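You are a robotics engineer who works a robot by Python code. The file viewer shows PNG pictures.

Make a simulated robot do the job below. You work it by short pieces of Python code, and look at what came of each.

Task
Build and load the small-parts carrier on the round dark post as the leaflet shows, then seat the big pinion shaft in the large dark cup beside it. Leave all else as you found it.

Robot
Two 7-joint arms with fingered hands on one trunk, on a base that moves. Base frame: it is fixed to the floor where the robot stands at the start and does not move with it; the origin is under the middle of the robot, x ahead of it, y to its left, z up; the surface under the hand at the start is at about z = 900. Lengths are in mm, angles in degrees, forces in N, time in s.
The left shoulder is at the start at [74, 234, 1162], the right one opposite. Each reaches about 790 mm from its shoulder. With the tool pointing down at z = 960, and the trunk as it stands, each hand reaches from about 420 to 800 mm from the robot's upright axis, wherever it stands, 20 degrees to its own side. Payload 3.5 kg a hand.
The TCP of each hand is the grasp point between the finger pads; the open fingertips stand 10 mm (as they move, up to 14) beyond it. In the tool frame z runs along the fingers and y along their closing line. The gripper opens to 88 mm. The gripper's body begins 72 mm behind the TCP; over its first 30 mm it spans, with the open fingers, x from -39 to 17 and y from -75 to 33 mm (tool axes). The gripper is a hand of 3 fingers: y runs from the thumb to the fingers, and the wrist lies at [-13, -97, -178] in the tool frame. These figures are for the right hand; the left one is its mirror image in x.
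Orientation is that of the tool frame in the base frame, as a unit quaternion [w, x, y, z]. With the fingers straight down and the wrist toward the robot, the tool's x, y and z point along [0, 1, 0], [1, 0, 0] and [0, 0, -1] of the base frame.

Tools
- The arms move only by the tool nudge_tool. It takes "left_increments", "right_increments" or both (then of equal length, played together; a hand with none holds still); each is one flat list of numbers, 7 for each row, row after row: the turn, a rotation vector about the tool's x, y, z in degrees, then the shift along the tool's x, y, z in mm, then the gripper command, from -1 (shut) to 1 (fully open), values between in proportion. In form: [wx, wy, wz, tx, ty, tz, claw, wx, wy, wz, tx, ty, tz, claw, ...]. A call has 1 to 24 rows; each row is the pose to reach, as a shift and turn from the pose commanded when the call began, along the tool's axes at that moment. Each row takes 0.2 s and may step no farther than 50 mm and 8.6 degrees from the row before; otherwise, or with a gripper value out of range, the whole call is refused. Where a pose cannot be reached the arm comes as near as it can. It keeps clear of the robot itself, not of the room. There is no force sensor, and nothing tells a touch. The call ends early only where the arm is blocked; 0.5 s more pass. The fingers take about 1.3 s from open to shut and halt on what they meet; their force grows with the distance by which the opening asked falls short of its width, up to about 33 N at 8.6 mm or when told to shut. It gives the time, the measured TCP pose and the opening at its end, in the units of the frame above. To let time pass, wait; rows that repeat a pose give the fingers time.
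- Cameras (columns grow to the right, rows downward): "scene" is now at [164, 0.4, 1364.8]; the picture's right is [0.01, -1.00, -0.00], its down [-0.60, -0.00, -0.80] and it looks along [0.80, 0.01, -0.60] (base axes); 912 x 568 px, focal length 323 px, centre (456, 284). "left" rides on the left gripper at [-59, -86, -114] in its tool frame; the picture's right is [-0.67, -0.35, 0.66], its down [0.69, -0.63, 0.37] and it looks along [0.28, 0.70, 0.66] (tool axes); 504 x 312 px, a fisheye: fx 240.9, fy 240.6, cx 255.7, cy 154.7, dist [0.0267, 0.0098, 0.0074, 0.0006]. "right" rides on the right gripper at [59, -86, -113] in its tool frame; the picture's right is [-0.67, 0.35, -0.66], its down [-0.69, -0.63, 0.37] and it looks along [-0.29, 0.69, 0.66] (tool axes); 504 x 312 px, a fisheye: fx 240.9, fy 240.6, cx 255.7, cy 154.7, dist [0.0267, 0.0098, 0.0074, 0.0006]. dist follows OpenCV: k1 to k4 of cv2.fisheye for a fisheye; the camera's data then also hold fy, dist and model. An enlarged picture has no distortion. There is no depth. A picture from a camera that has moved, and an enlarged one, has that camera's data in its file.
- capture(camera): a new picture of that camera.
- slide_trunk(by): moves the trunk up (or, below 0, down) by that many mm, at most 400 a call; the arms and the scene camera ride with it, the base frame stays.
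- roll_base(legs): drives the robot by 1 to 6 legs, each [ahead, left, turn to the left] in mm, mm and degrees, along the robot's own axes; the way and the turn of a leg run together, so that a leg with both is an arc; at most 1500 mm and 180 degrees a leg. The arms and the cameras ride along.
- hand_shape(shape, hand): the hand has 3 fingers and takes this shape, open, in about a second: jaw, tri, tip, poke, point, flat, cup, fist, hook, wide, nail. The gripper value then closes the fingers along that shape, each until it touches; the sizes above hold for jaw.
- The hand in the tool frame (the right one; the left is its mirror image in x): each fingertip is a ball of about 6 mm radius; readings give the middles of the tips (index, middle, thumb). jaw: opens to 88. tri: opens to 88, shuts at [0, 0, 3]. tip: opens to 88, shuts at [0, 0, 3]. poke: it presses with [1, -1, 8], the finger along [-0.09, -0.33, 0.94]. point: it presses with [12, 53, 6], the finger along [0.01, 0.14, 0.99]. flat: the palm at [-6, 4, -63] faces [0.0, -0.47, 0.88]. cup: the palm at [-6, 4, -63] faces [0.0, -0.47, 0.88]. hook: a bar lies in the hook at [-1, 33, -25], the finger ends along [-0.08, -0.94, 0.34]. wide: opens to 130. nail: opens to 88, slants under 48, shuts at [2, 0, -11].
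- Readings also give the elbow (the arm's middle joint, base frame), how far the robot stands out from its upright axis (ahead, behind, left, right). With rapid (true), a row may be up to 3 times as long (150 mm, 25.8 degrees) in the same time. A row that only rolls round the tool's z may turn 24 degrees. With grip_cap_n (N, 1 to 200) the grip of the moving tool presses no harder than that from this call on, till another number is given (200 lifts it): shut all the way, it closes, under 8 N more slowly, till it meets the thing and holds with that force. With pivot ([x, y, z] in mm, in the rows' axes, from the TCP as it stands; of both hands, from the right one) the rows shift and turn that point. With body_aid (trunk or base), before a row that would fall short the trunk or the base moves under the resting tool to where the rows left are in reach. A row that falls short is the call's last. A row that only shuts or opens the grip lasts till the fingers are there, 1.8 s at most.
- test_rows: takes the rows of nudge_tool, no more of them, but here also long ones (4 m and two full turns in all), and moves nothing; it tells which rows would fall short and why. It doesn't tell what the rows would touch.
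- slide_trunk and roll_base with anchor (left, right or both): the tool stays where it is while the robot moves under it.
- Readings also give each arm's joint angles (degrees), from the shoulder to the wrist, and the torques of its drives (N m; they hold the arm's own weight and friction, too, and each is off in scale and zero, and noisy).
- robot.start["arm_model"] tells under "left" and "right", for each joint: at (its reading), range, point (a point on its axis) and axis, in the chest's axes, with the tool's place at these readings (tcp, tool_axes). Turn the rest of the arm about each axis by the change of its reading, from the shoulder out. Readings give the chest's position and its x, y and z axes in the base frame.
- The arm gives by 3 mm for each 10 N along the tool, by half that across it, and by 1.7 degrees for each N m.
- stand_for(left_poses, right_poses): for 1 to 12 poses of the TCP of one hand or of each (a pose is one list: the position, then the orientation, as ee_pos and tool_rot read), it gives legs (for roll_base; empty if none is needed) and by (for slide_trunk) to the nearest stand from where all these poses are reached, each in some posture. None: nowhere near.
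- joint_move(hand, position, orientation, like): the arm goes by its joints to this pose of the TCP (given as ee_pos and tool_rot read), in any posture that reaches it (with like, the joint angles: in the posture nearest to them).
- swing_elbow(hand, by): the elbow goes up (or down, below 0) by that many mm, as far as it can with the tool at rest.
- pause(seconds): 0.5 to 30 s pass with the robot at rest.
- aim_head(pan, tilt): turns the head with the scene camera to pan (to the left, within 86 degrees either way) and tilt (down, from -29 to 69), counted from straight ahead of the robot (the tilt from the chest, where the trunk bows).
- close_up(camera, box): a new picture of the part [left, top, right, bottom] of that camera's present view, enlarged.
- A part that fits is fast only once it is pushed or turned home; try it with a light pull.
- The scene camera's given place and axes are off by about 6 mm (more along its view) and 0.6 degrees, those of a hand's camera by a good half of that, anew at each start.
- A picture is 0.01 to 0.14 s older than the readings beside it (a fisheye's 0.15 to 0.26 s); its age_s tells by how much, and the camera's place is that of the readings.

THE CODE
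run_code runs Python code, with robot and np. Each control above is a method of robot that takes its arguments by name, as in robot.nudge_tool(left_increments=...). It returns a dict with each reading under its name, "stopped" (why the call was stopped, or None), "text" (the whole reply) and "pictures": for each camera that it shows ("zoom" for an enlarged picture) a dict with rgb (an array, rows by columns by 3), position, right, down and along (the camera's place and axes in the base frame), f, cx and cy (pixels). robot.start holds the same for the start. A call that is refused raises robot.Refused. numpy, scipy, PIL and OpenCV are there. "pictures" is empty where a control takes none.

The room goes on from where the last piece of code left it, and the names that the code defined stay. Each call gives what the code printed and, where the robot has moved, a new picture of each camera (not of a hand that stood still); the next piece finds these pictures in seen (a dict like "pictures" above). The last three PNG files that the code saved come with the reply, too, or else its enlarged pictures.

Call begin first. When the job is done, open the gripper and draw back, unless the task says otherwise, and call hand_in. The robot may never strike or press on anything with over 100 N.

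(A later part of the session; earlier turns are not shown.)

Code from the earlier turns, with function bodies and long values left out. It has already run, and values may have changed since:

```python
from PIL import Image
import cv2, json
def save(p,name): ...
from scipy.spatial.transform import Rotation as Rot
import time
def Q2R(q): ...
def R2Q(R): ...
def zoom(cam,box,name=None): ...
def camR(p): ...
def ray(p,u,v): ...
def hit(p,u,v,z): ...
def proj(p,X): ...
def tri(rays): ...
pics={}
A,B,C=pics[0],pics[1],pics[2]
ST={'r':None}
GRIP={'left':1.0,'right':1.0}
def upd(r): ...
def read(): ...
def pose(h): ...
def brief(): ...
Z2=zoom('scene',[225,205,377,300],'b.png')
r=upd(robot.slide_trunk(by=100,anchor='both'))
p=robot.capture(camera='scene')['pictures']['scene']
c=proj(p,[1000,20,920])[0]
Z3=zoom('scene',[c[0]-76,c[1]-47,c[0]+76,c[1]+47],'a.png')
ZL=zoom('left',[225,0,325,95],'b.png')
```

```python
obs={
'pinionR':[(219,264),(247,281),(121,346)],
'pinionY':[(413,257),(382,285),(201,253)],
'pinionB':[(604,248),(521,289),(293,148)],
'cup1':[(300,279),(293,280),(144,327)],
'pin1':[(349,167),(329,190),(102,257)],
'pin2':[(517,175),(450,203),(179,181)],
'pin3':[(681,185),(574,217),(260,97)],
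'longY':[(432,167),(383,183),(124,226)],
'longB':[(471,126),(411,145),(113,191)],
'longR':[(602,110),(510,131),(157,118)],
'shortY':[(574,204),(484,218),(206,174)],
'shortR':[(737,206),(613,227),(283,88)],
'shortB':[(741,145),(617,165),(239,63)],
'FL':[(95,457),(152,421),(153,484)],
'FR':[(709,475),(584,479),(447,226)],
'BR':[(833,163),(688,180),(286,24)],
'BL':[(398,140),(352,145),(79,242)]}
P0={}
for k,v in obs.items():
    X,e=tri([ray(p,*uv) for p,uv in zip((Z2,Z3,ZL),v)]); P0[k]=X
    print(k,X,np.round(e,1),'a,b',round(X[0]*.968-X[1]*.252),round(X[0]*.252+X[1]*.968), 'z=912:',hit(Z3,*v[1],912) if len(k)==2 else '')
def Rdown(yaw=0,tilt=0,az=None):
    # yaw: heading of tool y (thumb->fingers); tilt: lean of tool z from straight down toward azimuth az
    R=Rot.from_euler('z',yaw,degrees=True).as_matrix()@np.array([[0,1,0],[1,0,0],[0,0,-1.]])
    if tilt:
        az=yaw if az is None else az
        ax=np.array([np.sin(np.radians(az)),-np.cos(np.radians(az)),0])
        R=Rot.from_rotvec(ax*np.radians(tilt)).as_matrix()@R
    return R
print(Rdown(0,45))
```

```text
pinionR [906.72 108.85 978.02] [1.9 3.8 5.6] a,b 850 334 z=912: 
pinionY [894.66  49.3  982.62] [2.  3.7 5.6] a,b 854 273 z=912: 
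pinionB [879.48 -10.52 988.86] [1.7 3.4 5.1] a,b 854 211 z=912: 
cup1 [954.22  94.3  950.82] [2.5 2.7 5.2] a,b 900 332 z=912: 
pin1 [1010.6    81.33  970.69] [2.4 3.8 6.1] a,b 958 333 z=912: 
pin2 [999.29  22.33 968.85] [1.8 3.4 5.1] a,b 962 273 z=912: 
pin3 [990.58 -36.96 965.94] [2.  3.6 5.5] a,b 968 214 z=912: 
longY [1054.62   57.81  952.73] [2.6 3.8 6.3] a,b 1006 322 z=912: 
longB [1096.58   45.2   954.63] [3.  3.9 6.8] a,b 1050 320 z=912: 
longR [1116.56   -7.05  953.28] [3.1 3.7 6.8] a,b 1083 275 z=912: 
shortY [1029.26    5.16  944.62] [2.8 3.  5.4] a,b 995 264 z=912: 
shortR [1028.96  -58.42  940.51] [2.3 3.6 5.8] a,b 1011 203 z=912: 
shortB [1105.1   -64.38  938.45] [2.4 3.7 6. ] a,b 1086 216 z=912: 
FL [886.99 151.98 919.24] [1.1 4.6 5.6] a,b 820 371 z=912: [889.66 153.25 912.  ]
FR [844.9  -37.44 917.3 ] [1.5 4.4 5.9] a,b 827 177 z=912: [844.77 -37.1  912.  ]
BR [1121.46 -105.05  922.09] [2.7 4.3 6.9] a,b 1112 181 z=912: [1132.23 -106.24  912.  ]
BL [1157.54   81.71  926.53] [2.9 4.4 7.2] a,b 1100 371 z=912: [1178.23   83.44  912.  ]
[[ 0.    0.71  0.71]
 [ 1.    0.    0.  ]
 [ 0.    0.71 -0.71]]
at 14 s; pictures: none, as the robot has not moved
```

```python
def sf(h,P,R):
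    t0=time.time()
    r=robot.stand_for(**{h+'_poses':[list(map(float,P))+list(map(float,R2Q(R)))]})
    return r['legs'],r['by'],round(time.time()-t0,1)
for name,P in [('pinionY',(895,49,970)),('pin2',(999,22,950)),('longR',(1120,-7,945))]:
    for h in ('left','right'):
        for yaw,tilt,az in [(-15,0,0),(-60,0,0),(-105,0,0),(-15,25,-15),(-15,45,-15),(-105,45,-15),(75,45,-15),(-105,60,-15),(75,60,-15)]:
            print(name,h,yaw,tilt,az,sf(h,P,Rdown(yaw,tilt,az)))
```

```text
pinionY left -15 0 0 ([[75.0, 150.0, 0.0], [0.0, 0.0, -90.0]], 0.0, 0.4)
pinionY left -60 0 0 ([[75.0, 150.0, 0.0], [0.0, 0.0, -90.0]], 0.0, 0.4)
pinionY left -105 0 0 (None, None, 0.4)
pinionY left -15 25 -15 ([[75.0, 75.0, 0.0], [0.0, 0.0, -15.0]], -200.0, 0.5)
pinionY left -15 45 -15 ([[0.0, 0.0, -30.0]], -200.0, 0.4)
pinionY left -105 45 -15 ([[75.0, 75.0, 0.0], [0.0, 0.0, -15.0]], -200.0, 0.3)
pinionY left 75 45 -15 ([[0.0, 75.0, 0.0], [0.0, 0.0, -60.0]], -200.0, 0.3)
pinionY left -105 60 -15 ([[75.0, 75.0, 0.0], [0.0, 0.0, -15.0]], -200.0, 0.4)
pinionY left 75 60 -15 ([[0.0, -75.0, 0.0], [0.0, 0.0, -30.0]], -200.0, 0.5)
pinionY right -15 0 0 ([[75.0, 150.0, 0.0], [0.0, 0.0, 60.0]], -100.0, 0.4)
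pinionY right -60 0 0 ([[75.0, 150.0, 0.0], [0.0, 0.0, 60.0]], -100.0, 0.4)
pinionY right -105 0 0 ([[1050.0, 750.0, 0.0]], 0.0, 0.4)
pinionY right -15 25 -15 ([[75.0, 300.0, 0.0], [0.0, 0.0, 15.0]], -200.0, 0.4)
pinionY right -15 45 -15 ([[0.0, 75.0, 0.0], [0.0, 0.0, 30.0]], -200.0, 0.4)
pinionY right -105 45 -15 ([[75.0, 150.0, 0.0], [0.0, 0.0, 60.0]], -100.0, 0.5)
pinionY right 75 45 -15 ([[75.0, 150.0, 0.0], [0.0, 0.0, 60.0]], 0.0, 0.4)
pinionY right -105 60 -15 ([[75.0, 150.0, 0.0], [0.0, 0.0, 60.0]], -100.0, 0.4)
pinionY right 75 60 -15 ([[0.0, 0.0, 60.0]], -100.0, 0.4)
pin2 left -15 0 0 (None, None, 0.3)
pin2 left -60 0 0 (None, None, 0.5)
pin2 left -105 0 0 (None, None, 0.4)
pin2 left -15 25 -15 ([[75.0, 150.0, 0.0], [0.0, 0.0, -90.0]], -100.0, 0.4)
pin2 left -15 45 -15 ([[75.0, 75.0, 0.0], [0.0, 0.0, -15.0]], -200.0, 0.4)
pin2 left -105 45 -15 (None, None, 0.3)
pin2 left 75 45 -15 ([[75.0, 150.0, 0.0], [0.0, 0.0, -90.0]], -100.0, 0.3)
pin2 left -105 60 -15 ([[150.0, 450.0, 0.0], [0.0, 0.0, -90.0]], -100.0, 0.3)
pin2 left 75 60 -15 ([[75.0, 150.0, 0.0], [0.0, 0.0, -90.0]], -100.0, 0.4)
pin2 right -15 0 0 ([[975.0, 675.0, 0.0], [0.0, 0.0, -15.0]], 0.0, 0.4)
pin2 right -60 0 0 ([[1050.0, 750.0, 0.0]], 0.0, 0.4)
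pin2 right -105 0 0 ([[1050.0, 750.0, 0.0]], 0.0, 0.4)
pin2 right -15 25 -15 ([[75.0, 150.0, 0.0], [0.0, 0.0, 60.0]], -100.0, 0.4)
pin2 right -15 45 -15 ([[75.0, 150.0, 0.0], [0.0, 0.0, 60.0]], -200.0, 0.5)
pin2 right -105 45 -15 ([[1050.0, 750.0, 0.0]], 0.0, 0.6)
pin2 right 75 45 -15 ([[75.0, 150.0, 0.0], [0.0, 0.0, 60.0]], -100.0, 0.8)
pin2 right -105 60 -15 ([[75.0, 150.0, 0.0], [0.0, 0.0, 60.0]], -200.0, 0.5)
pin2 right 75 60 -15 ([[75.0, 150.0, 0.0], [0.0, 0.0, 60.0]], -100.0, 0.6)
longR left -15 0 0 (None, None, 0.5)
longR left -60 0 0 (None, None, 0.5)
longR left -105 0 0 ([[1200.0, 675.0, 0.0], [0.0, 0.0, -90.0]], -100.0, 0.5)
longR left -15 25 -15 (None, None, 0.7)
longR left -15 45 -15 (None, None, 0.6)
longR left -105 45 -15 (None, None, 1.2)
longR left 75 45 -15 (None, None, 0.6)
longR left -105 60 -15 (None, None, 0.5)
longR left 75 60 -15 (None, None, 0.6)
longR right -15 0 0 ([[975.0, 675.0, 0.0], [0.0, 0.0, -15.0]], 0.0, 0.7)
longR right -60 0 0 ([[1050.0, 750.0, 0.0]], 0.0, 0.5)
longR right -105 0 0 ([[1050.0, 750.0, 0.0]], 0.0, 0.5)
longR right -15 25 -15 ([[975.0, 675.0, 0.0], [0.0, 0.0, -15.0]], 0.0, 0.6)
longR right -15 45 -15 ([[975.0, 675.0, 0.0], [0.0, 0.0, -15.0]], 0.0, 0.4)
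longR right -105 45 -15 ([[1050.0, 750.0, 0.0]], 0.0, 0.3)
longR right 75 45 -15 ([[975.0, 675.0, 0.0], [0.0, 0.0, -15.0]], -100.0, 0.5)
longR right -105 60 -15 ([[1050.0, 750.0, 0.0]], 0.0, 0.6)
longR right 75 60 -15 ([[975.0, 675.0, 0.0], [0.0, 0.0, -15.0]], -100.0, 0.5)
at 14 s; pictures: scene
```

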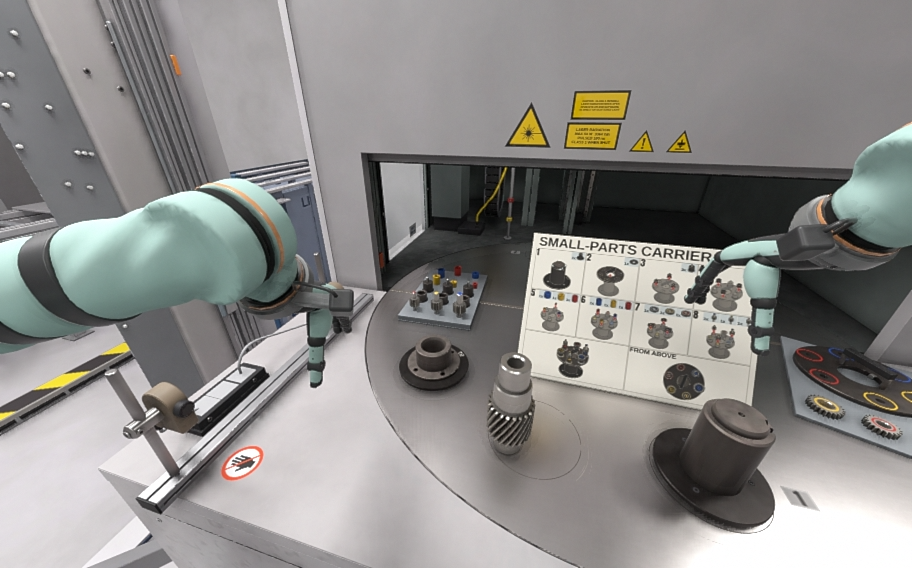

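```python
for i,(pan,tilt) in enumerate([(80,45),(60,5),(-85,50)]):
    robot.aim_head(pan=pan,tilt=tilt)
    p=robot.capture(camera='scene')['pictures']['scene']; pics[10+i]=p; save(p,'abc'[i]+'.png')
robot.aim_head(pan=55,tilt=60)
```

```text
at 22 s; pictures: scene, a.png, b.png, c.png
```

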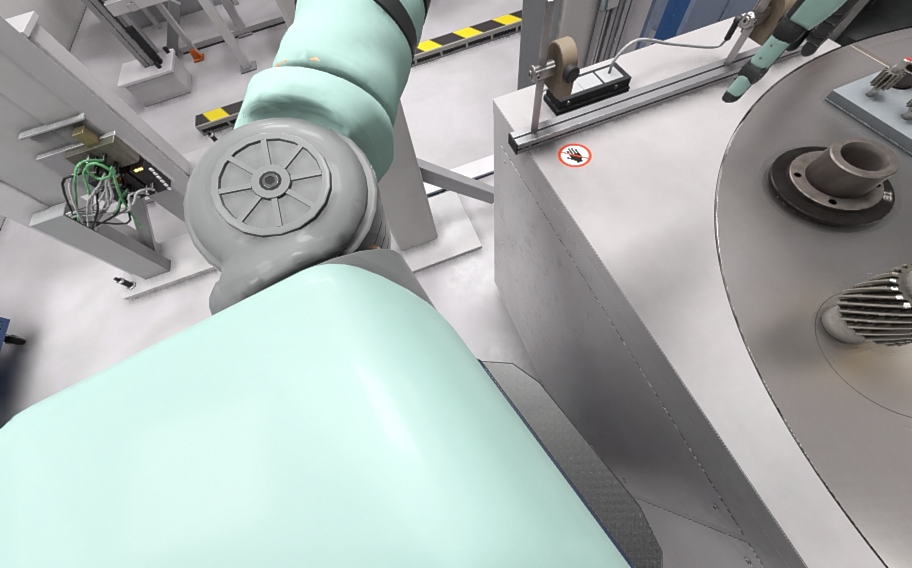

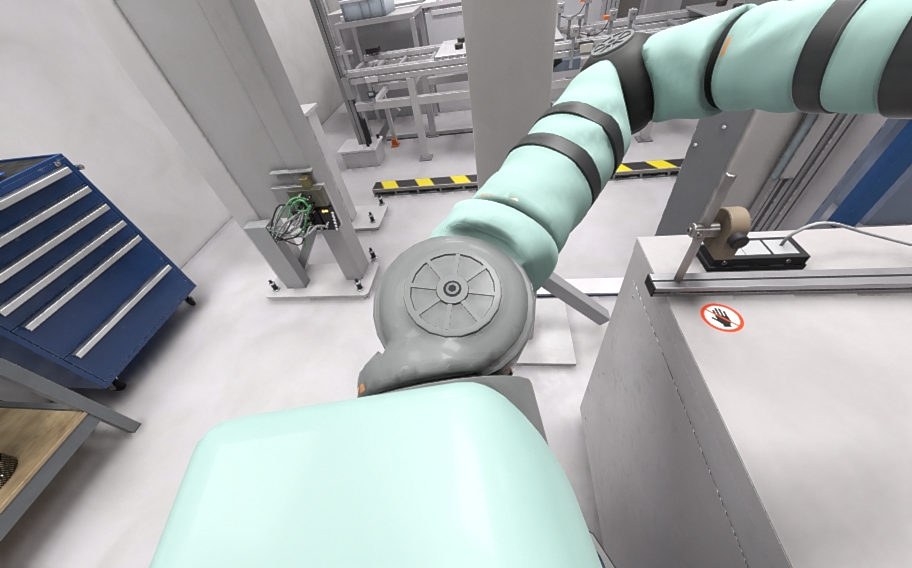

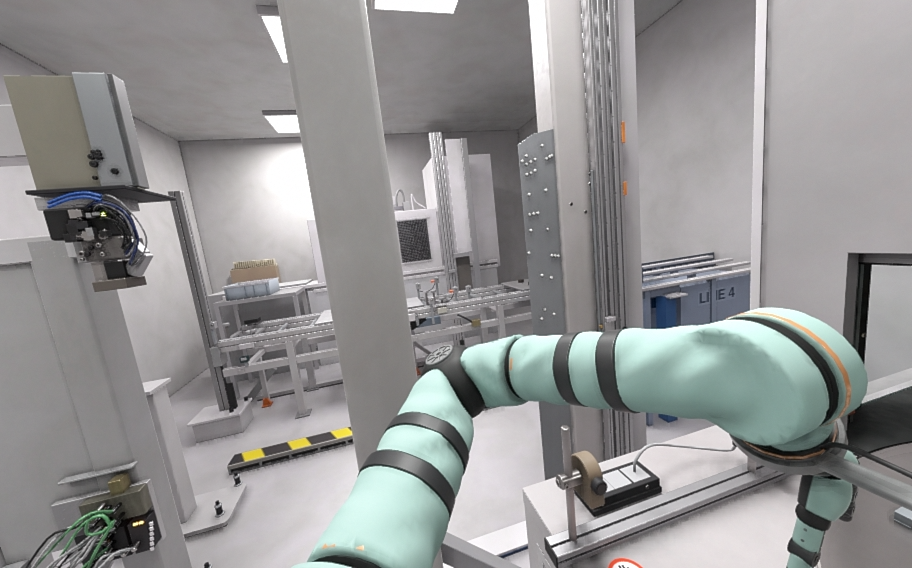

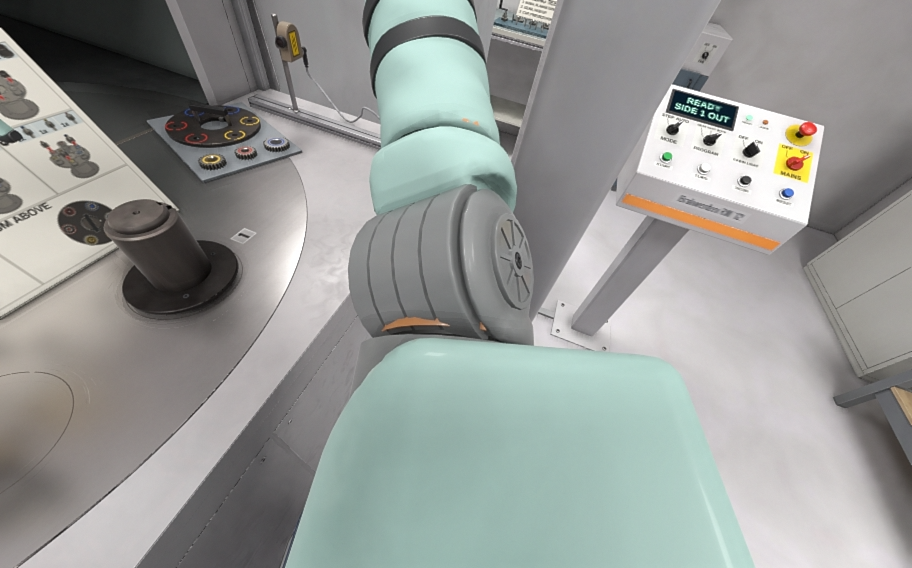

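```python
N=np.array([np.cos(np.radians(-15)),np.sin(np.radians(-15))]); Lb=np.array([-N[1],N[0]])
def ab(X): X=np.array(X,float); return np.r_[X[:2]@N,X[:2]@Lb,X[2:]]
def xy(a,b,z=None):
    v=a*N+b*Lb
    return v if z is None else np.r_[v,z]
p10,p11,p12=pics[10],pics[11],pics[12]; p13=seen['scene']
for n,p,uvs in [('pillarplate',A,[(213,345),(195,487),(105,350),(165,397),(157,455)]),('pillarplateB',B,[(405,372),(308,440),(357,375),(322,405)]),('stand1',p10,[(267,297),(370,297),(378,262)]),('stand2',p10,[(355,230),(382,225),(388,205)]),('yb rail',p10,[(374,192),(680,170)]),('floor rail',p10,[(535,278),(620,278),(535,297),(615,295)]),('toolchest',p10,[(190,303),(120,388)]),('bench',p10,[(135,432)]),('tablefoot',p10,[(582,408)]),('ctl foot',p12,[(560,300),(552,335),(608,350)]),('rpillar foot',p12,[(533,315)]),('cab',p12,[(805,268),(860,375),(835,400)])]:
    print(n,[ab(hit(p,*uv,0))[:2].round().tolist() for uv in uvs])
print('panel z=1000',[ab(hit(p12,*uv,1000))[:2].round().tolist() for uv in [(630,185),(805,222),(825,118),(672,85)]])
print('panel z=900',[ab(hit(p12,*uv,900))[:2].round().tolist() for uv in [(630,185),(805,222),(825,118),(672,85)]])
print('table corners',ab(hit(p10,637,237,902)),ab(hit(p13,494,98,902)))
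print('base octagon',tri([ray(A,320,385),ray(p13,513,363)]),tri([ray(A,400,342),ray(p13,545,388)]),A['position'],p13['position'])
```

```text
pillarplate [[342.0, 880.0], [-146.0, 875.0], [354.0, 1275.0], [162.0, 1026.0], [-33.0, 1019.0]]
pillarplateB [[330.0, 870.0], [-140.0, 890.0], [153.0, 1012.0], [-34.0, 990.0]]
stand1 [[-1440.0, 1329.0], [-748.0, 1306.0], [-778.0, 1612.0]]
stand2 [[-1055.0, 1980.0], [-853.0, 2023.0], [-870.0, 2291.0]]
yb rail [[-1048.0, 2512.0], [1348.0, 2483.0]]
floor rail [[215.0, 1418.0], [664.0, 1397.0], [203.0, 1275.0], [610.0, 1276.0]]
toolchest [[-1978.0, 1295.0], [-1971.0, 712.0]]
bench [[-1685.0, 501.0]]
tablefoot [[341.0, 672.0]]
ctl foot [[-267.0, -1320.0], [-260.0, -1075.0], [-546.0, -1110.0]]
rpillar foot [[-145.0, -1153.0]]
cab [[-1897.0, -2414.0], [-1901.0, -1553.0], [-1688.0, -1318.0]]
panel z=1000 [[-107.0, -778.0], [-488.0, -852.0], [-833.0, -1713.0], [-263.0, -1607.0]]
panel z=900 [[-162.0, -981.0], [-651.0, -1077.0], [-1095.0, -2182.0], [-362.0, -2046.0]]
table corners [318.25 650.26 902.  ] [321.45 651.48 902.  ]
base octagon (array([169.49, 112.9 , 906.43]), [1.3068694666306795, 1.3068694666307121]) (array([315.64,  72.63, 166.5 ]), [16.3287148744158, 16.328714874415905]) [ 120.4  -22.2 1318.8] [  98.    56.5 1334.8]
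at 22 s; pictures: none, as the robot has not moved
```

```python
from scipy.optimize import least_squares
AM=robot.start['arm_model']
def rotm(ax,deg):
    x,y,z=ax; t=np.radians(deg); c,s=np.cos(t),np.sin(t); C=1-c
    return np.array([[c+x*x*C,x*y*C-z*s,x*z*C+y*s],[y*x*C+z*s,c+y*y*C,y*z*C-x*s],[z*x*C-y*s,z*y*C+x*s,c+z*z*C]])
MOD={}
for h in AM:
    m=AM[h]; ax=np.array(m['axis']); ax/=np.linalg.norm(ax,axis=1)[:,None]
    U,_,Vt=np.linalg.svd(np.array(m['tool_axes']).T)
    MOD[h]=dict(at=np.array(m['at']),pt=np.array(m['point']),ax=ax,tcp=np.array(m['tcp']),R=U@Vt,lo=np.array(m['range'])[:,0],hi=np.array(m['range'])[:,1])
def fk(h,q,full=False):
    m=MOD[h]; R=np.eye(3); t=np.zeros(3); pts=[];axs=[]
    for i in range(7):
        pts.append(R@m['pt'][i]+t); axs.append(R@m['ax'][i])
        Ri=rotm(m['ax'][i],q[i]-m['at'][i]); ti=m['pt'][i]-Ri@m['pt'][i]
        t=R@ti+t; R=R@Ri
    if full: return R@m['tcp']+t,R@m['R'],np.array(pts),np.array(axs)
    return R@m['tcp']+t,R@m['R']
def chest(r=None):
    r=r or ST['r']; return np.array(r['chest position']),np.array(r['chest axes']).T
r=read(); cp,cR=chest()
for h in('left','right'):
    P,R,pts,axs=fk(h,r[h+'_joint angles'],True)
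    print(cR@P+cp,r[h+'_ee_pos'],np.degrees(Rot.from_matrix((cR@R).T@pose(h)[1]).magnitude()))
    P,R,pts,axs=fk(h,np.zeros(7),True); print(pts,axs,P,R)
    best=max((np.linalg.norm(fk(h,[0,0,0,e,0,0,0],True)[2][5]-pts[1]),e) for e in range(0,40)); print(best)
```

```text
[ 480.14  154.34 1130.68] [482.8, 155.9, 1126.3] 0.24714962195968498
[[  36.5   173.6     0.8 ]
 [  36.46  240.97    0.78]
 [  36.76  240.91  -89.46]
 [  66.23  240.89 -300.23]
 [  37.6   240.77 -391.83]
 [  38.2   240.66 -586.23]
 [  38.35  240.62 -641.24]] [[ 0.   -0.96 -0.3 ]
 [ 1.   -0.    0.  ]
 [-0.    0.    1.  ]
 [-0.   -1.    0.  ]
 [-0.    0.    1.  ]
 [-0.   -0.87  0.5 ]
 [-0.    0.    1.  ]] [   9.09  227.93 -786.63] [[ 0.   0.8 -0.6]
 [ 1.  -0.  -0. ]
 [-0.  -0.6 -0.8]]
(np.float64(589.8493753603409), 11)
[ 468.71 -302.04 1186.99] [473.5, -301.1, 1183.7] 0.26787879366247785
[[  36.4  -172.5     0.9 ]
 [  36.47 -239.87    0.88]
 [  36.73 -239.94  -89.43]
 [  66.27 -240.06 -300.14]
 [  37.62 -240.05 -391.63]
 [  38.15 -240.23 -586.02]
 [  38.3  -240.25 -641.04]] [[-0.   -0.96  0.3 ]
 [-1.    0.   -0.  ]
 [ 0.   -0.   -1.  ]
 [-0.   -1.    0.  ]
 [ 0.   -0.   -1.  ]
 [ 0.   -0.87 -0.5 ]
 [ 0.   -0.   -1.  ]] [   9.06 -227.64 -786.43] [[-0.   0.8 -0.6]
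 [ 1.  -0.  -0. ]
 [-0.  -0.6 -0.8]]
(np.float64(589.755211824245), 11)
at 23 s; pictures: scene
```

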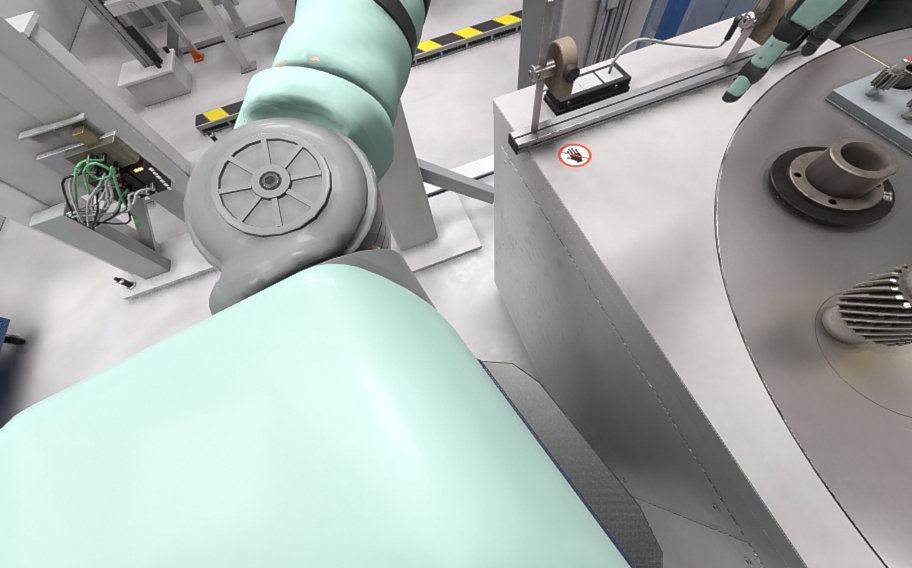

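```python
def rows_to(h,targets,grip=None,v=40,w=7,hold=0):
    """targets: list of (P,R) absolute; rows relative to measured pose"""
    P0_,R0=pose(h); g=GRIP[h] if grip is None else grip
    rows=[]; Pa,Ra=P0_,R0
    for P,R in targets:
        P=np.array(P,float); R=Ra if R is None else R
        rv=Rot.from_matrix(Ra.T@R).as_rotvec()
        n=max(1,int(np.ceil(max(np.linalg.norm(P-Pa)/v,np.degrees(np.linalg.norm(rv))/w))))
        for i in range(1,n+1):
            rows.append((Pa+(P-Pa)*i/n,Ra@Rot.from_rotvec(rv*i/n).as_matrix()))
        Pa,Ra=P,R
    rows+= [rows[-1]]*hold
    return rows,g
def enc(rows,P0_,R0,g):
    out=[]
    for P,R in rows:
        out+=list(np.degrees(Rot.from_matrix(R0.T@R).as_rotvec()))+list(R0.T@(P-P0_))+[g]
    return [float(x) for x in out]
def short(r):
    t=r['text']
    return [l for l in t.split('\n') if any(k in l for k in('reach','short','block','stopp','bump','limit'))]
def move(h,targets,grip=None,v=40,w=7,hold=0,**kw):
    if isinstance(targets,tuple): targets=[targets]
    rows,g=rows_to(h,targets,grip,v,w,hold); P0_,R0=pose(h); GRIP[h]=g
    while rows:
        part,rows=rows[:24],rows[24:]
        r=upd(robot.nudge_tool(**{h+'_increments':enc(part,P0_,R0,g)},**kw))
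        s=short(r)
        if s or r['stopped']:
            print('!!',s); return False
        P0_,R0=part[-1]
    return True
def rel(h,d=(0,0,0),rv=(0,0,0),**kw):
    P,R=pose(h)
    return move(h,(P+np.array(d,float),Rot.from_rotvec(np.radians(rv)).as_matrix()@R),**kw)
def test(h,targets):
    if isinstance(targets,tuple): targets=[targets]
    P0_,R0=pose(h)
    r=robot.test_rows(**{h+'_increments':enc([(np.array(P,float),R0 if R is None else R) for P,R in targets],P0_,R0,GRIP[h])})
    return r['text']
def ik(h,P,R,q0,ch=None,iters=80,reg=0.0):
    cp,cR=ch or chest(); Pl=cR.T@(np.array(P,float)-cp); Rl=cR.T@R; m=MOD[h]; q=np.array(q0,float)
    lo,hi=m['lo']+3,m['hi']-3; lo=lo.copy(); lo[3]=14
    for it in range(iters):
        p,Rr,pts,axs=fk(h,q,True)
        e=np.r_[Pl-p,200*Rot.from_matrix(Rl@Rr.T).as_rotvec()]
        if np.linalg.norm(e)<0.2: break
        J=np.r_[np.cross(axs,p-pts).T,200*axs.T]
        free=np.ones(7,bool)
        for k in range(2):
            Jf=J*free
            dq=np.degrees(Jf.T@np.linalg.solve(Jf@Jf.T+100*np.eye(6),e))
            free&=~(((q<=lo)&(dq<0))|((q>=hi)&(dq>0)))
        dq*=min(1,20/np.abs(dq).max()); q=np.clip(q+dq,lo,hi)
    return q,np.linalg.norm(e)
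print(test('left',((330,430,1130),Rdown(-100))))
print(test('left',((380,330,1130),Rdown(-100))))
print(test('left',((380,330,1130),Rdown(-60,35,200))))
```

```text
left hand would fall short: row 1 (row 1: joint 1, 3, 5 at its end (1 is at the shoulder); short by 71.0 mm and 23.0 degrees; another posture of the arm reaches the last pose; with body_aid the robot looks for a place from which the rows are in reach)
left fingertips at the last pose, as now bent (base frame): [[316.0, 382.0, 1130.0], [330.0, 378.0, 1129.0], [338.0, 478.0, 1131.0]]
left hand would fall short: row 1 (row 1: joint 5 at its end (1 is at the shoulder); short by 28.0 mm and 13.0 degrees; another posture of the arm reaches the last pose; with body_aid the robot looks for a place from which the rows are in reach)
left fingertips at the last pose, as now bent (base frame): [[366.0, 282.0, 1131.0], [380.0, 278.0, 1130.0], [388.0, 378.0, 1132.0]]
left hand would fall short: row 1 (row 1: joint 5 at its end (1 is at the shoulder); short by 33.0 mm and 12.0 degrees; another posture of the arm reaches the last pose; with body_aid the robot looks for a place from which the rows are in reach)
left fingertips at the last pose, as now bent (base frame): [[398.0, 284.0, 1129.0], [408.0, 289.0, 1120.0], [355.0, 373.0, 1137.0]]
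at 23 s; pictures: scene
```

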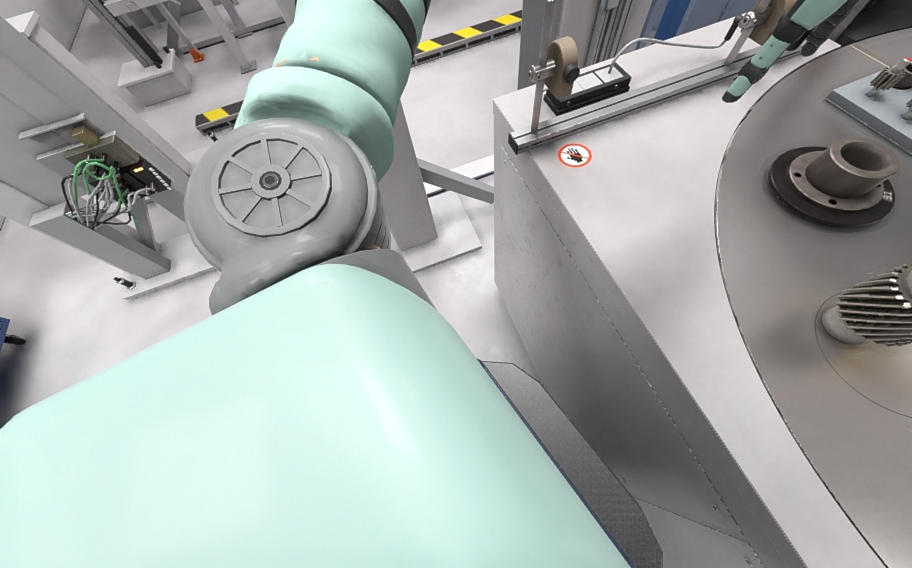

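```python
CAMT={'left':(np.array([-59,-86,-114.]),np.array([0.28,0.70,0.66])),'right':(np.array([59,-86,-113.]),np.array([-0.29,0.69,0.66]))}
q0=np.array(ST['r']['left_joint angles']); out=[]
for P in [(380,150,1150),(380,250,1150),(330,330,1150),(350,50,1150),(300,450,1150)]:
  for yaw in (0,-30,-60,30):
    for tilt,az in [(0,0),(30,180),(30,-135),(30,-90),(45,-135)]:
        R=Rdown(yaw,tilt,az); q,e=ik('left',P,R,q0)
        c=np.array(P)+R@CAMT['left'][0]; d=R@CAMT['left'][1]; t=np.array([150,100,300])-c; t/=np.linalg.norm(t)
        if e<1 and ab(c)[0]<310: out.append((round(np.degrees(np.arccos(d@t))),P,yaw,tilt,az,ab(c).round(),q.round()))
out.sort(key=lambda x:x[0])
for o in out[:10]: print(o)
```

```text
(25, (380, 250, 1150), 0, 45, -135, array([ 290.,  356., 1303.]), array([ 73.,  97., -42., 113., 158., -96.,  79.]))
(27, (330, 330, 1150), -30, 30, 180, array([ 204.,  388., 1301.]), array([ 150.,  108., -122.,  115.,  161., -107.,   42.]))
(29, (380, 250, 1150), -30, 30, 180, array([ 273.,  323., 1301.]), array([  85.,   87.,  -46.,  110.,  158., -115.,   64.]))
(29, (350, 50, 1150), -30, 30, 180, array([ 295.,  123., 1301.]), array([ 101.,   56.,  -53.,  114.,  146., -108.,   95.]))
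(30, (380, 150, 1150), -30, 30, 180, array([ 298.,  227., 1301.]), array([  94.,   72.,  -51.,  112.,  152., -111.,   79.]))
(31, (380, 150, 1150), -60, 30, 180, array([ 293.,  280., 1296.]), array([  83.,   69.,  -41.,  106.,  160., -109.,   48.]))
(33, (330, 330, 1150), 0, 30, -135, array([ 201.,  386., 1300.]), array([ 69., 123., -45., 121., 158., -85.,  54.]))
(33, (330, 330, 1150), 30, 30, -135, array([ 249.,  362., 1298.]), array([  91.,  112.,  -55.,  124.,  154., -114.,  108.]))
(33, (350, 50, 1150), 0, 30, -135, array([ 293.,  121., 1300.]), array([ 101.,   64.,  -53.,  127.,  133., -100.,  128.]))
(34, (380, 150, 1150), 0, 30, -135, array([ 296.,  225., 1300.]), array([ 90.,  81., -47., 124., 138., -99., 106.]))
at 23 s; pictures: none, as the robot has not moved
```

```python
tg=((360,90,1170),Rdown(-25,30,180))
print(test('left',tg))
move('left',tg); brief()
LB=robot.capture(camera='left')['pictures']['left']
Image.fromarray(LB['rgb']).resize((1008,624),Image.LANCZOS).save('a.png')
```

```text
every row is in reach
left fingertips at the last pose, as now bent (base frame): [[395.0, 64.0, 1150.0], [401.0, 76.0, 1146.0], [320.0, 110.0, 1194.0]]
left [ 359.2   88.1 1171.1] [-0.138, 0.814, 0.522, -0.215] gap 87.8 q [105.0, 63.2, -55.1, 113.4, 152.1, -112.0, 95.8] elb [298.4, 404.0, 1272.6]
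right [ 473.5 -301.4 1183.6] [-0.002, 0.707, 0.707, -0.001] gap 87.7 q [149.2, 94.3, -119.4, 114.4, -106.0, 78.9, -156.5] elb [142.4, -485.0, 1331.0]
base [1.1, -1.8, -0.1] chest [12.6, -1.6, 1155.3] [0.9909, 0.0001, -0.1348] trunk [-233.0, 221.0] out [537.0, 230.0, 468.0, 561.0] t 25.0
at 25 s; pictures: scene, left, a.png
```

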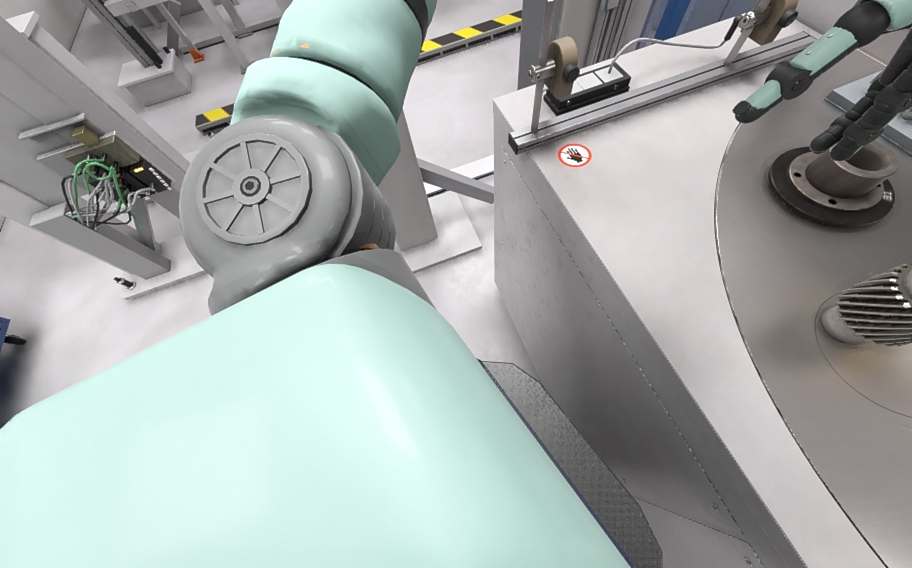

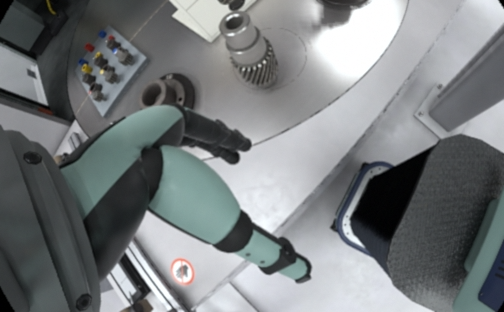

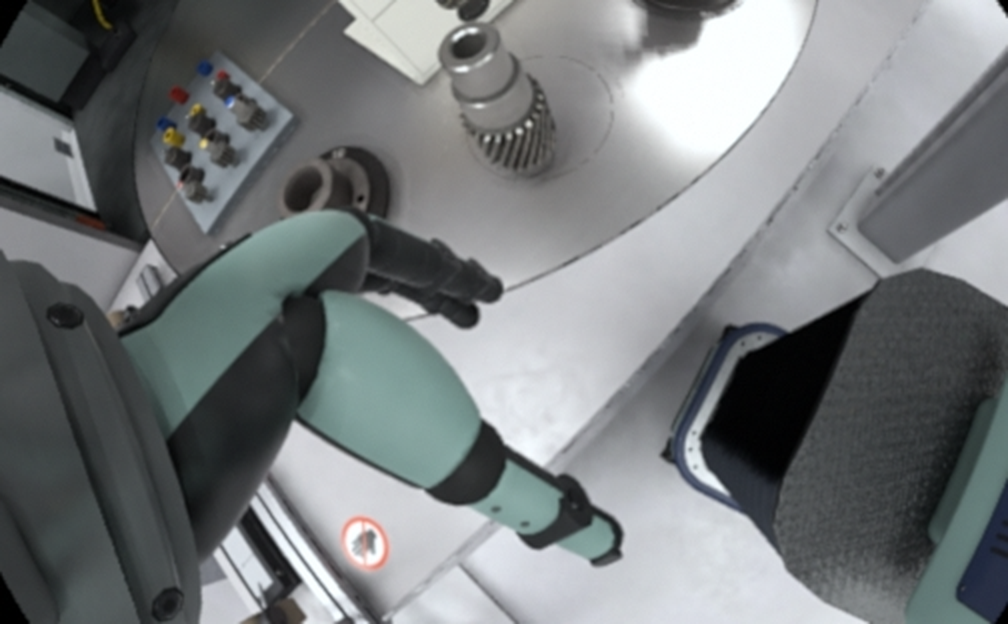

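```python
for uv in [(334,228),(365,163),(339,232),(349,245),(368,254),(371,165),(382,161),(392,165)]:
    print(uv,[hit(LB,*uv,z)[:2].round().tolist() for z in (30,120,220,300)])
for uv,uvA in [((388,268),(320,385)),((390,240),(400,342)),((436,144),(470,323)),((440,139),(495,323)),((460,134),(525,340)),((394,288),(305,400))]:
    print(tri([ray(LB,*uv),ray(A,*uvA)]))
ZB=zoom('left',[315,140,415,275],'a.png')
```

```text
(334, 228) [[202.0, 181.0], [211.0, 173.0], [221.0, 164.0], [228.0, 157.0]]
(365, 163) [[209.0, -198.0], [217.0, -179.0], [226.0, -159.0], [234.0, -142.0]]
(339, 232) [[168.0, 187.0], [180.0, 179.0], [192.0, 170.0], [202.0, 163.0]]
(349, 245) [[87.0, 224.0], [104.0, 213.0], [123.0, 201.0], [138.0, 191.0]]
(368, 254) [[-28.0, 221.0], [-3.0, 210.0], [24.0, 198.0], [46.0, 189.0]]
(371, 165) [[175.0, -202.0], [185.0, -184.0], [197.0, -163.0], [207.0, -146.0]]
(382, 161) [[129.0, -249.0], [142.0, -226.0], [158.0, -202.0], [170.0, -182.0]]
(392, 165) [[69.0, -253.0], [87.0, -231.0], [107.0, -206.0], [123.0, -186.0]]
(array([167.57, 120.3 , 897.83]), [5.105085104153982, 5.10508510415403])
(array([186.36,  45.47, 882.04]), [35.59954234549541, 35.59954234549537])
(array([182.37, -90.75, 920.02]), [10.380378064348783, 10.38037806434877])
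(array([ 171.56, -120.65,  893.54]), [3.7720275627483564, 3.7720275627483284])
(array([ 136.83, -148.27,  897.4 ]), [3.1409122784121233, 3.1409122784119337])
(array([152.81, 136.11, 926.22]), [10.786535795309574, 10.786535795309694])
at 25 s; pictures: a.png
```

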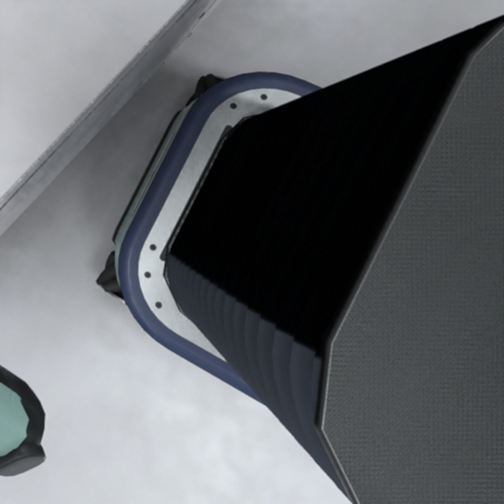

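```python
def basepose():
    x,y,hd=ST['r']['robot x, y, heading']; return np.array([x,y]),hd
def drive(a=None,b=None,hd=None,**kw):
    p,h0=basepose(); c=ab(p); legs=[]
    t=xy(c[0] if a is None else a,c[1] if b is None else b)-p
    cs,sn=np.cos(np.radians(h0)),np.sin(np.radians(h0))
    if np.linalg.norm(t)>0.5: legs.append([float(cs*t[0]+sn*t[1]),float(-sn*t[0]+cs*t[1]),0.0])
    if hd is not None and abs(hd-h0)>0.1: legs.append([0.,0.,float(hd-h0)])
    r=upd(robot.roll_base(legs=legs,**kw)); s=short(r)
    print('drive',s,'now a,b',ab(basepose()[0]),basepose()[1],'t',r['t'])
move('left',((420,150,1190),Rdown(0)))
drive(-50,150,-105)
robot.aim_head(pan=0,tilt=35); r=read(); brief()
```

```text
drive [] now a,b [-50.32 150.71] -104.4 t 32.3
left [  30.9 -284.5 1189.1] [-0.003, 0.992, -0.126, -0.002] gap 87.8 q [110.2, 73.5, -58.8, 124.7, 127.5, -115.5, 115.3] elb [345.1, -196.8, 1294.6]
right [-420.2 -223.8 1184.7] [-0.001, 0.992, -0.124, 0.001] gap 87.7 q [149.6, 94.1, -120.1, 114.4, -105.8, 78.4, -156.3] elb [-513.8, 137.5, 1331.3]
base [-9.6, 158.6, -104.3] chest [-13.9, 148.5, 1154.9] [-0.2434, -0.9607, -0.1338] trunk [-232.0, 222.0] out [537.0, 255.0, 499.0, 560.0] t 34.4
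at 34 s; pictures: scene, right, left
```

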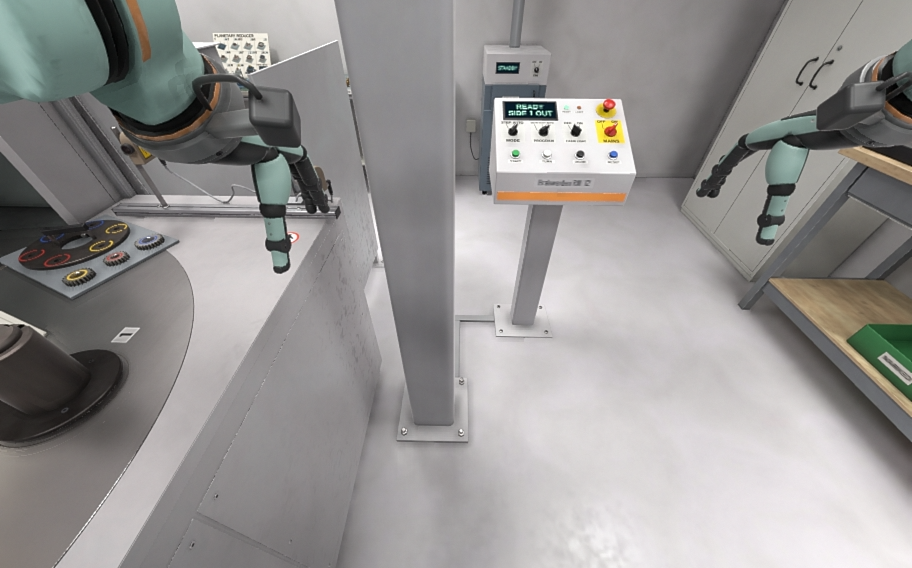

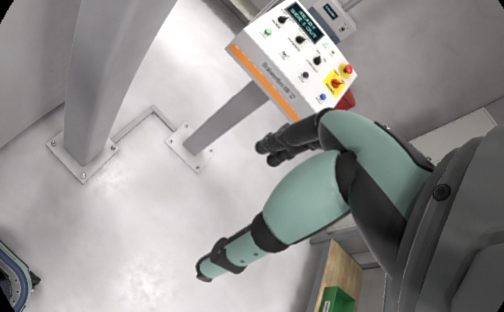

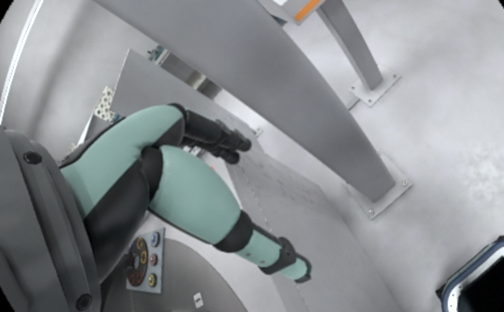

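```python
p=seen['scene']; pl=seen['left']; pr=seen['right']
for uv in [(397,440),(468,441),(415,423),(453,425),(496,336),(551,336),(381,362),(337,565),(360,460)]: print(uv,ab(hit(p,*uv,0)).round())
print('panel',ab(tri([ray(p,495,203),ray(pr,225,52),ray(p12,615,205)])[0]),ab(tri([ray(p,627,203),ray(p12,775,252)])[0]))
for uv in [(333,218),(230,380),(105,565)]: print('edge',ab(hit(p,*uv,902)))
robot.aim_head(pan=45,tilt=65)
```

```text
(397, 440) [ 198. -539.    0.]
(468, 441) [ -92. -539.    0.]
(415, 423) [ 132. -610.    0.]
(453, 425) [ -29. -603.    0.]
(496, 336) [ -248. -1078.     0.]
(551, 336) [ -539. -1082.    -0.]
(381, 362) [ 332. -910.    0.]
(337, 565) [ 333. -149.    0.]
(360, 460) [ 332. -461.    0.]
panel [ -174.83 -1048.03   791.27] [ -630.05 -1027.17   812.51]
edge [ 292.83 -763.35  902.  ]
edge [ 313.88 -273.71  902.  ]
edge [331.54 -49.34 902.  ]
at 36 s; pictures: scene
```

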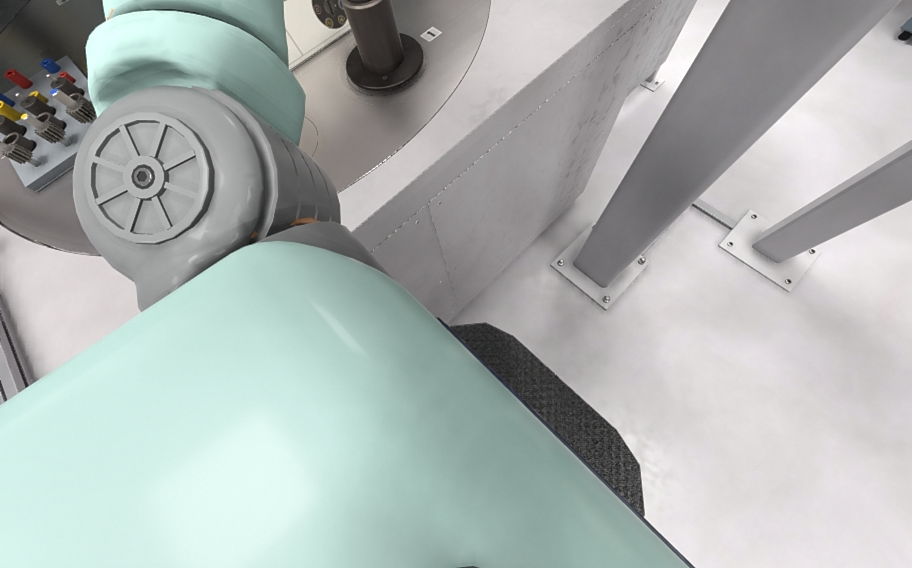

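```python
def Rd(yaw=0,tilt=0,az=None):  # yaw and az counted from the table normal (a axis)
    return Rdown(yaw-15,tilt,None if az is None else az-15)
tg=(xy(330,-200,1190),Rd(-60))
print(test('left',tg)); move('left',tg)
drive(50,100,-105); read(); brief()
rec=[]
for i in range(8):
    upd(robot.nudge_tool(left_increments=[0,0,0,0,2.0,0,1.0]))
    r=ST['r']; p=r['pictures'].get('left') or robot.capture(camera='left')['pictures']['left']
    rec.append(np.r_[r['left_ee_pos'],p['position'],r['left_tool_rot'],p['along']])
rec=np.array(rec); np.set_printoptions(precision=4); print(rec-rec[0]); np.set_printoptions(precision=2)
print(r['pictures'].keys())
robot.aim_head(pan=55,tilt=35)
```

```text
every row is in reach
left fingertips at the last pose, as now bent (base frame): [[275.0, -328.0, 1189.0], [288.0, -325.0, 1188.0], [254.0, -231.0, 1190.0]]
drive [] now a,b [ 48.7  101.46] -104.7 t 39.8
left [ 346.1 -360.2 1193. ] [0.001, 0.992, 0.124, 0.0] gap 87.8 q [103.5, 115.8, -58.8, 130.6, 131.9, -115.6, 106.5] elb [557.8, -108.7, 1271.9]
right [-339.3 -294.1 1185.2] [-0.001, 0.992, -0.13, 0.001] gap 87.7 q [149.5, 94.0, -120.1, 114.3, -105.7, 78.3, -156.3] elb [-429.6, 70.1, 1332.5]
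base [73.3, 85.4, -104.7] chest [69.0, 73.0, 1154.9] [-0.2552, -0.9577, -0.1328] trunk [-232.0, 222.0] out [536.0, 262.0, 593.0, 559.0] t 40.4
[[  0.       0.       0.       0.       0.       0.       0.       0.       0.       0.       0.       0.       0.    ]
 [  0.6     -2.1      0.4     -0.5     -1.2     -0.1      0.       0.       0.       0.       0.0006  -0.0005   0.0008]
 [  1.2     -4.      -0.1      0.6     -3.3     -0.3      0.       0.       0.       0.       0.001   -0.0012   0.0019]
 [  2.5     -4.6      0.6      2.3     -3.6      0.5      0.       0.       0.       0.       0.0009   0.0006   0.0001]
 [  2.2     -7.6     -1.1      0.6     -6.9     -0.9      0.       0.       0.       0.       0.0002   0.0001   0.    ]
 [  2.8     -9.6     -0.6      2.8     -9.8      0.1      0.       0.       0.       0.       0.0008  -0.0005   0.001 ]
 [  4.4    -11.8     -1.1      2.8    -10.3      0.1      0.       0.       0.       0.       0.0009  -0.0008   0.0013]
 [  3.7    -12.1     -1.2      4.8    -10.5      0.9      0.       0.       0.       0.       0.0001  -0.0008   0.0008]]
dict_keys([])
at 47 s; pictures: scene, right, left
```

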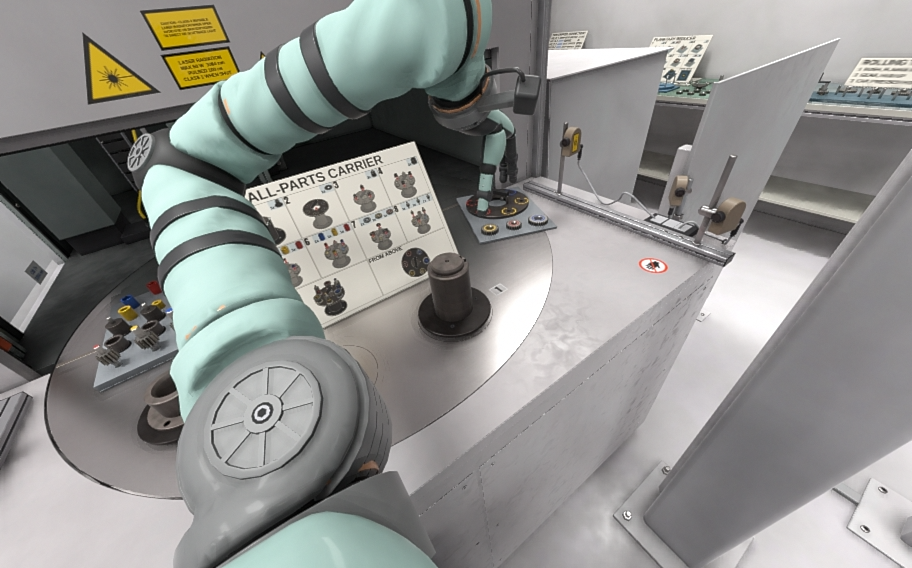

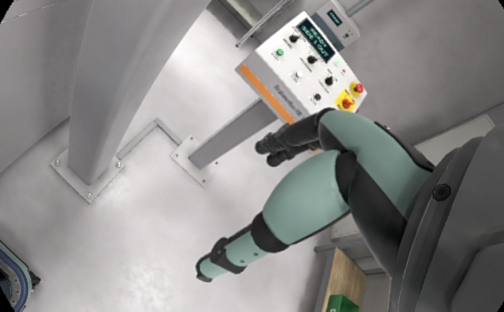

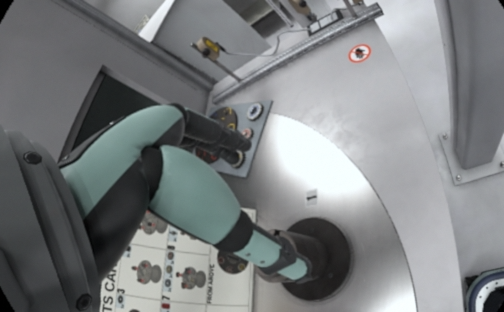

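```python
SIZE={'scene':(912,568),'left':(504,312),'right':(504,312)}
def cap(cam): return robot.capture(camera=cam)['pictures'][cam]
def view(cam,X,half,name=None,p=None):
    p=p or cap(cam); X=np.array(X,float); c=proj(p,X)[0]; d=np.linalg.norm(X-p['position'])
    W,H=SIZE[cam]
    if cam=='scene':
        cz=(X-p['position'])@p['along']; hh=max(half*p['f']/cz*(d/cz)**0.5,47.4); hw=hh*912/568
    else:
        hh=hw=max(half*p['f']/d,40)
    hh=min(hh,H/2); hw=min(hw,W/2)
    u=np.clip(c[0],hw,W-hw); v=np.clip(c[1],hh,H-hh)
    z=zoom(cam,[u-hw,v-hh,u+hw,v+hh],name); z['cam']=cam; z['st']=ST['r']
    return z
def sheet(ims,name,H=None,cols=None):
    ims=[np.asarray(i['rgb'] if isinstance(i,dict) else i).astype(np.uint8) for i in ims]
    H=H or max(i.shape[0] for i in ims)
    ims=[cv2.resize(i,(int(i.shape[1]*H/i.shape[0]),H),interpolation=cv2.INTER_AREA if H<i.shape[0] else cv2.INTER_CUBIC) for i in ims]
    cols=cols or len(ims); rows=[np.hstack(ims[k:k+cols]) for k in range(0,len(ims),cols)]
    W=max(r_.shape[1] for r_ in rows)
    Image.fromarray(np.vstack([np.pad(r_,((0,0),(0,W-r_.shape[1]),(0,0))) for r_ in rows])).save(name)
POST=np.array([477,-396,1021.])
read()
PV=[view('scene',POST,40,'a.png')]
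TV=[view('scene',(640,-800,920),120,'b.png')]
print(ab(POST),ab(pose('left')[0]))
for P,yaw in [((500,-340,1130),-60),((520,-360,1130),-20),((500,-350,1130),-100)]:
    print(test('left',(xy(*P),Rd(yaw))))
```

```text
[ 563.24 -259.05 1021.  ] [ 433.82 -270.23 1192.  ]
every row is in reach
left fingertips at the last pose, as now bent (base frame): [[403.0, -508.0, 1129.0], [417.0, -505.0, 1128.0], [383.0, -411.0, 1130.0]]
every row is in reach
left fingertips at the last pose, as now bent (base frame): [[447.0, -516.0, 1129.0], [456.0, -505.0, 1128.0], [369.0, -455.0, 1130.0]]
every row is in reach
left fingertips at the last pose, as now bent (base frame): [[368.0, -511.0, 1129.0], [380.0, -518.0, 1128.0], [414.0, -424.0, 1130.0]]
at 47 s; pictures: scene, a.png, b.png
```

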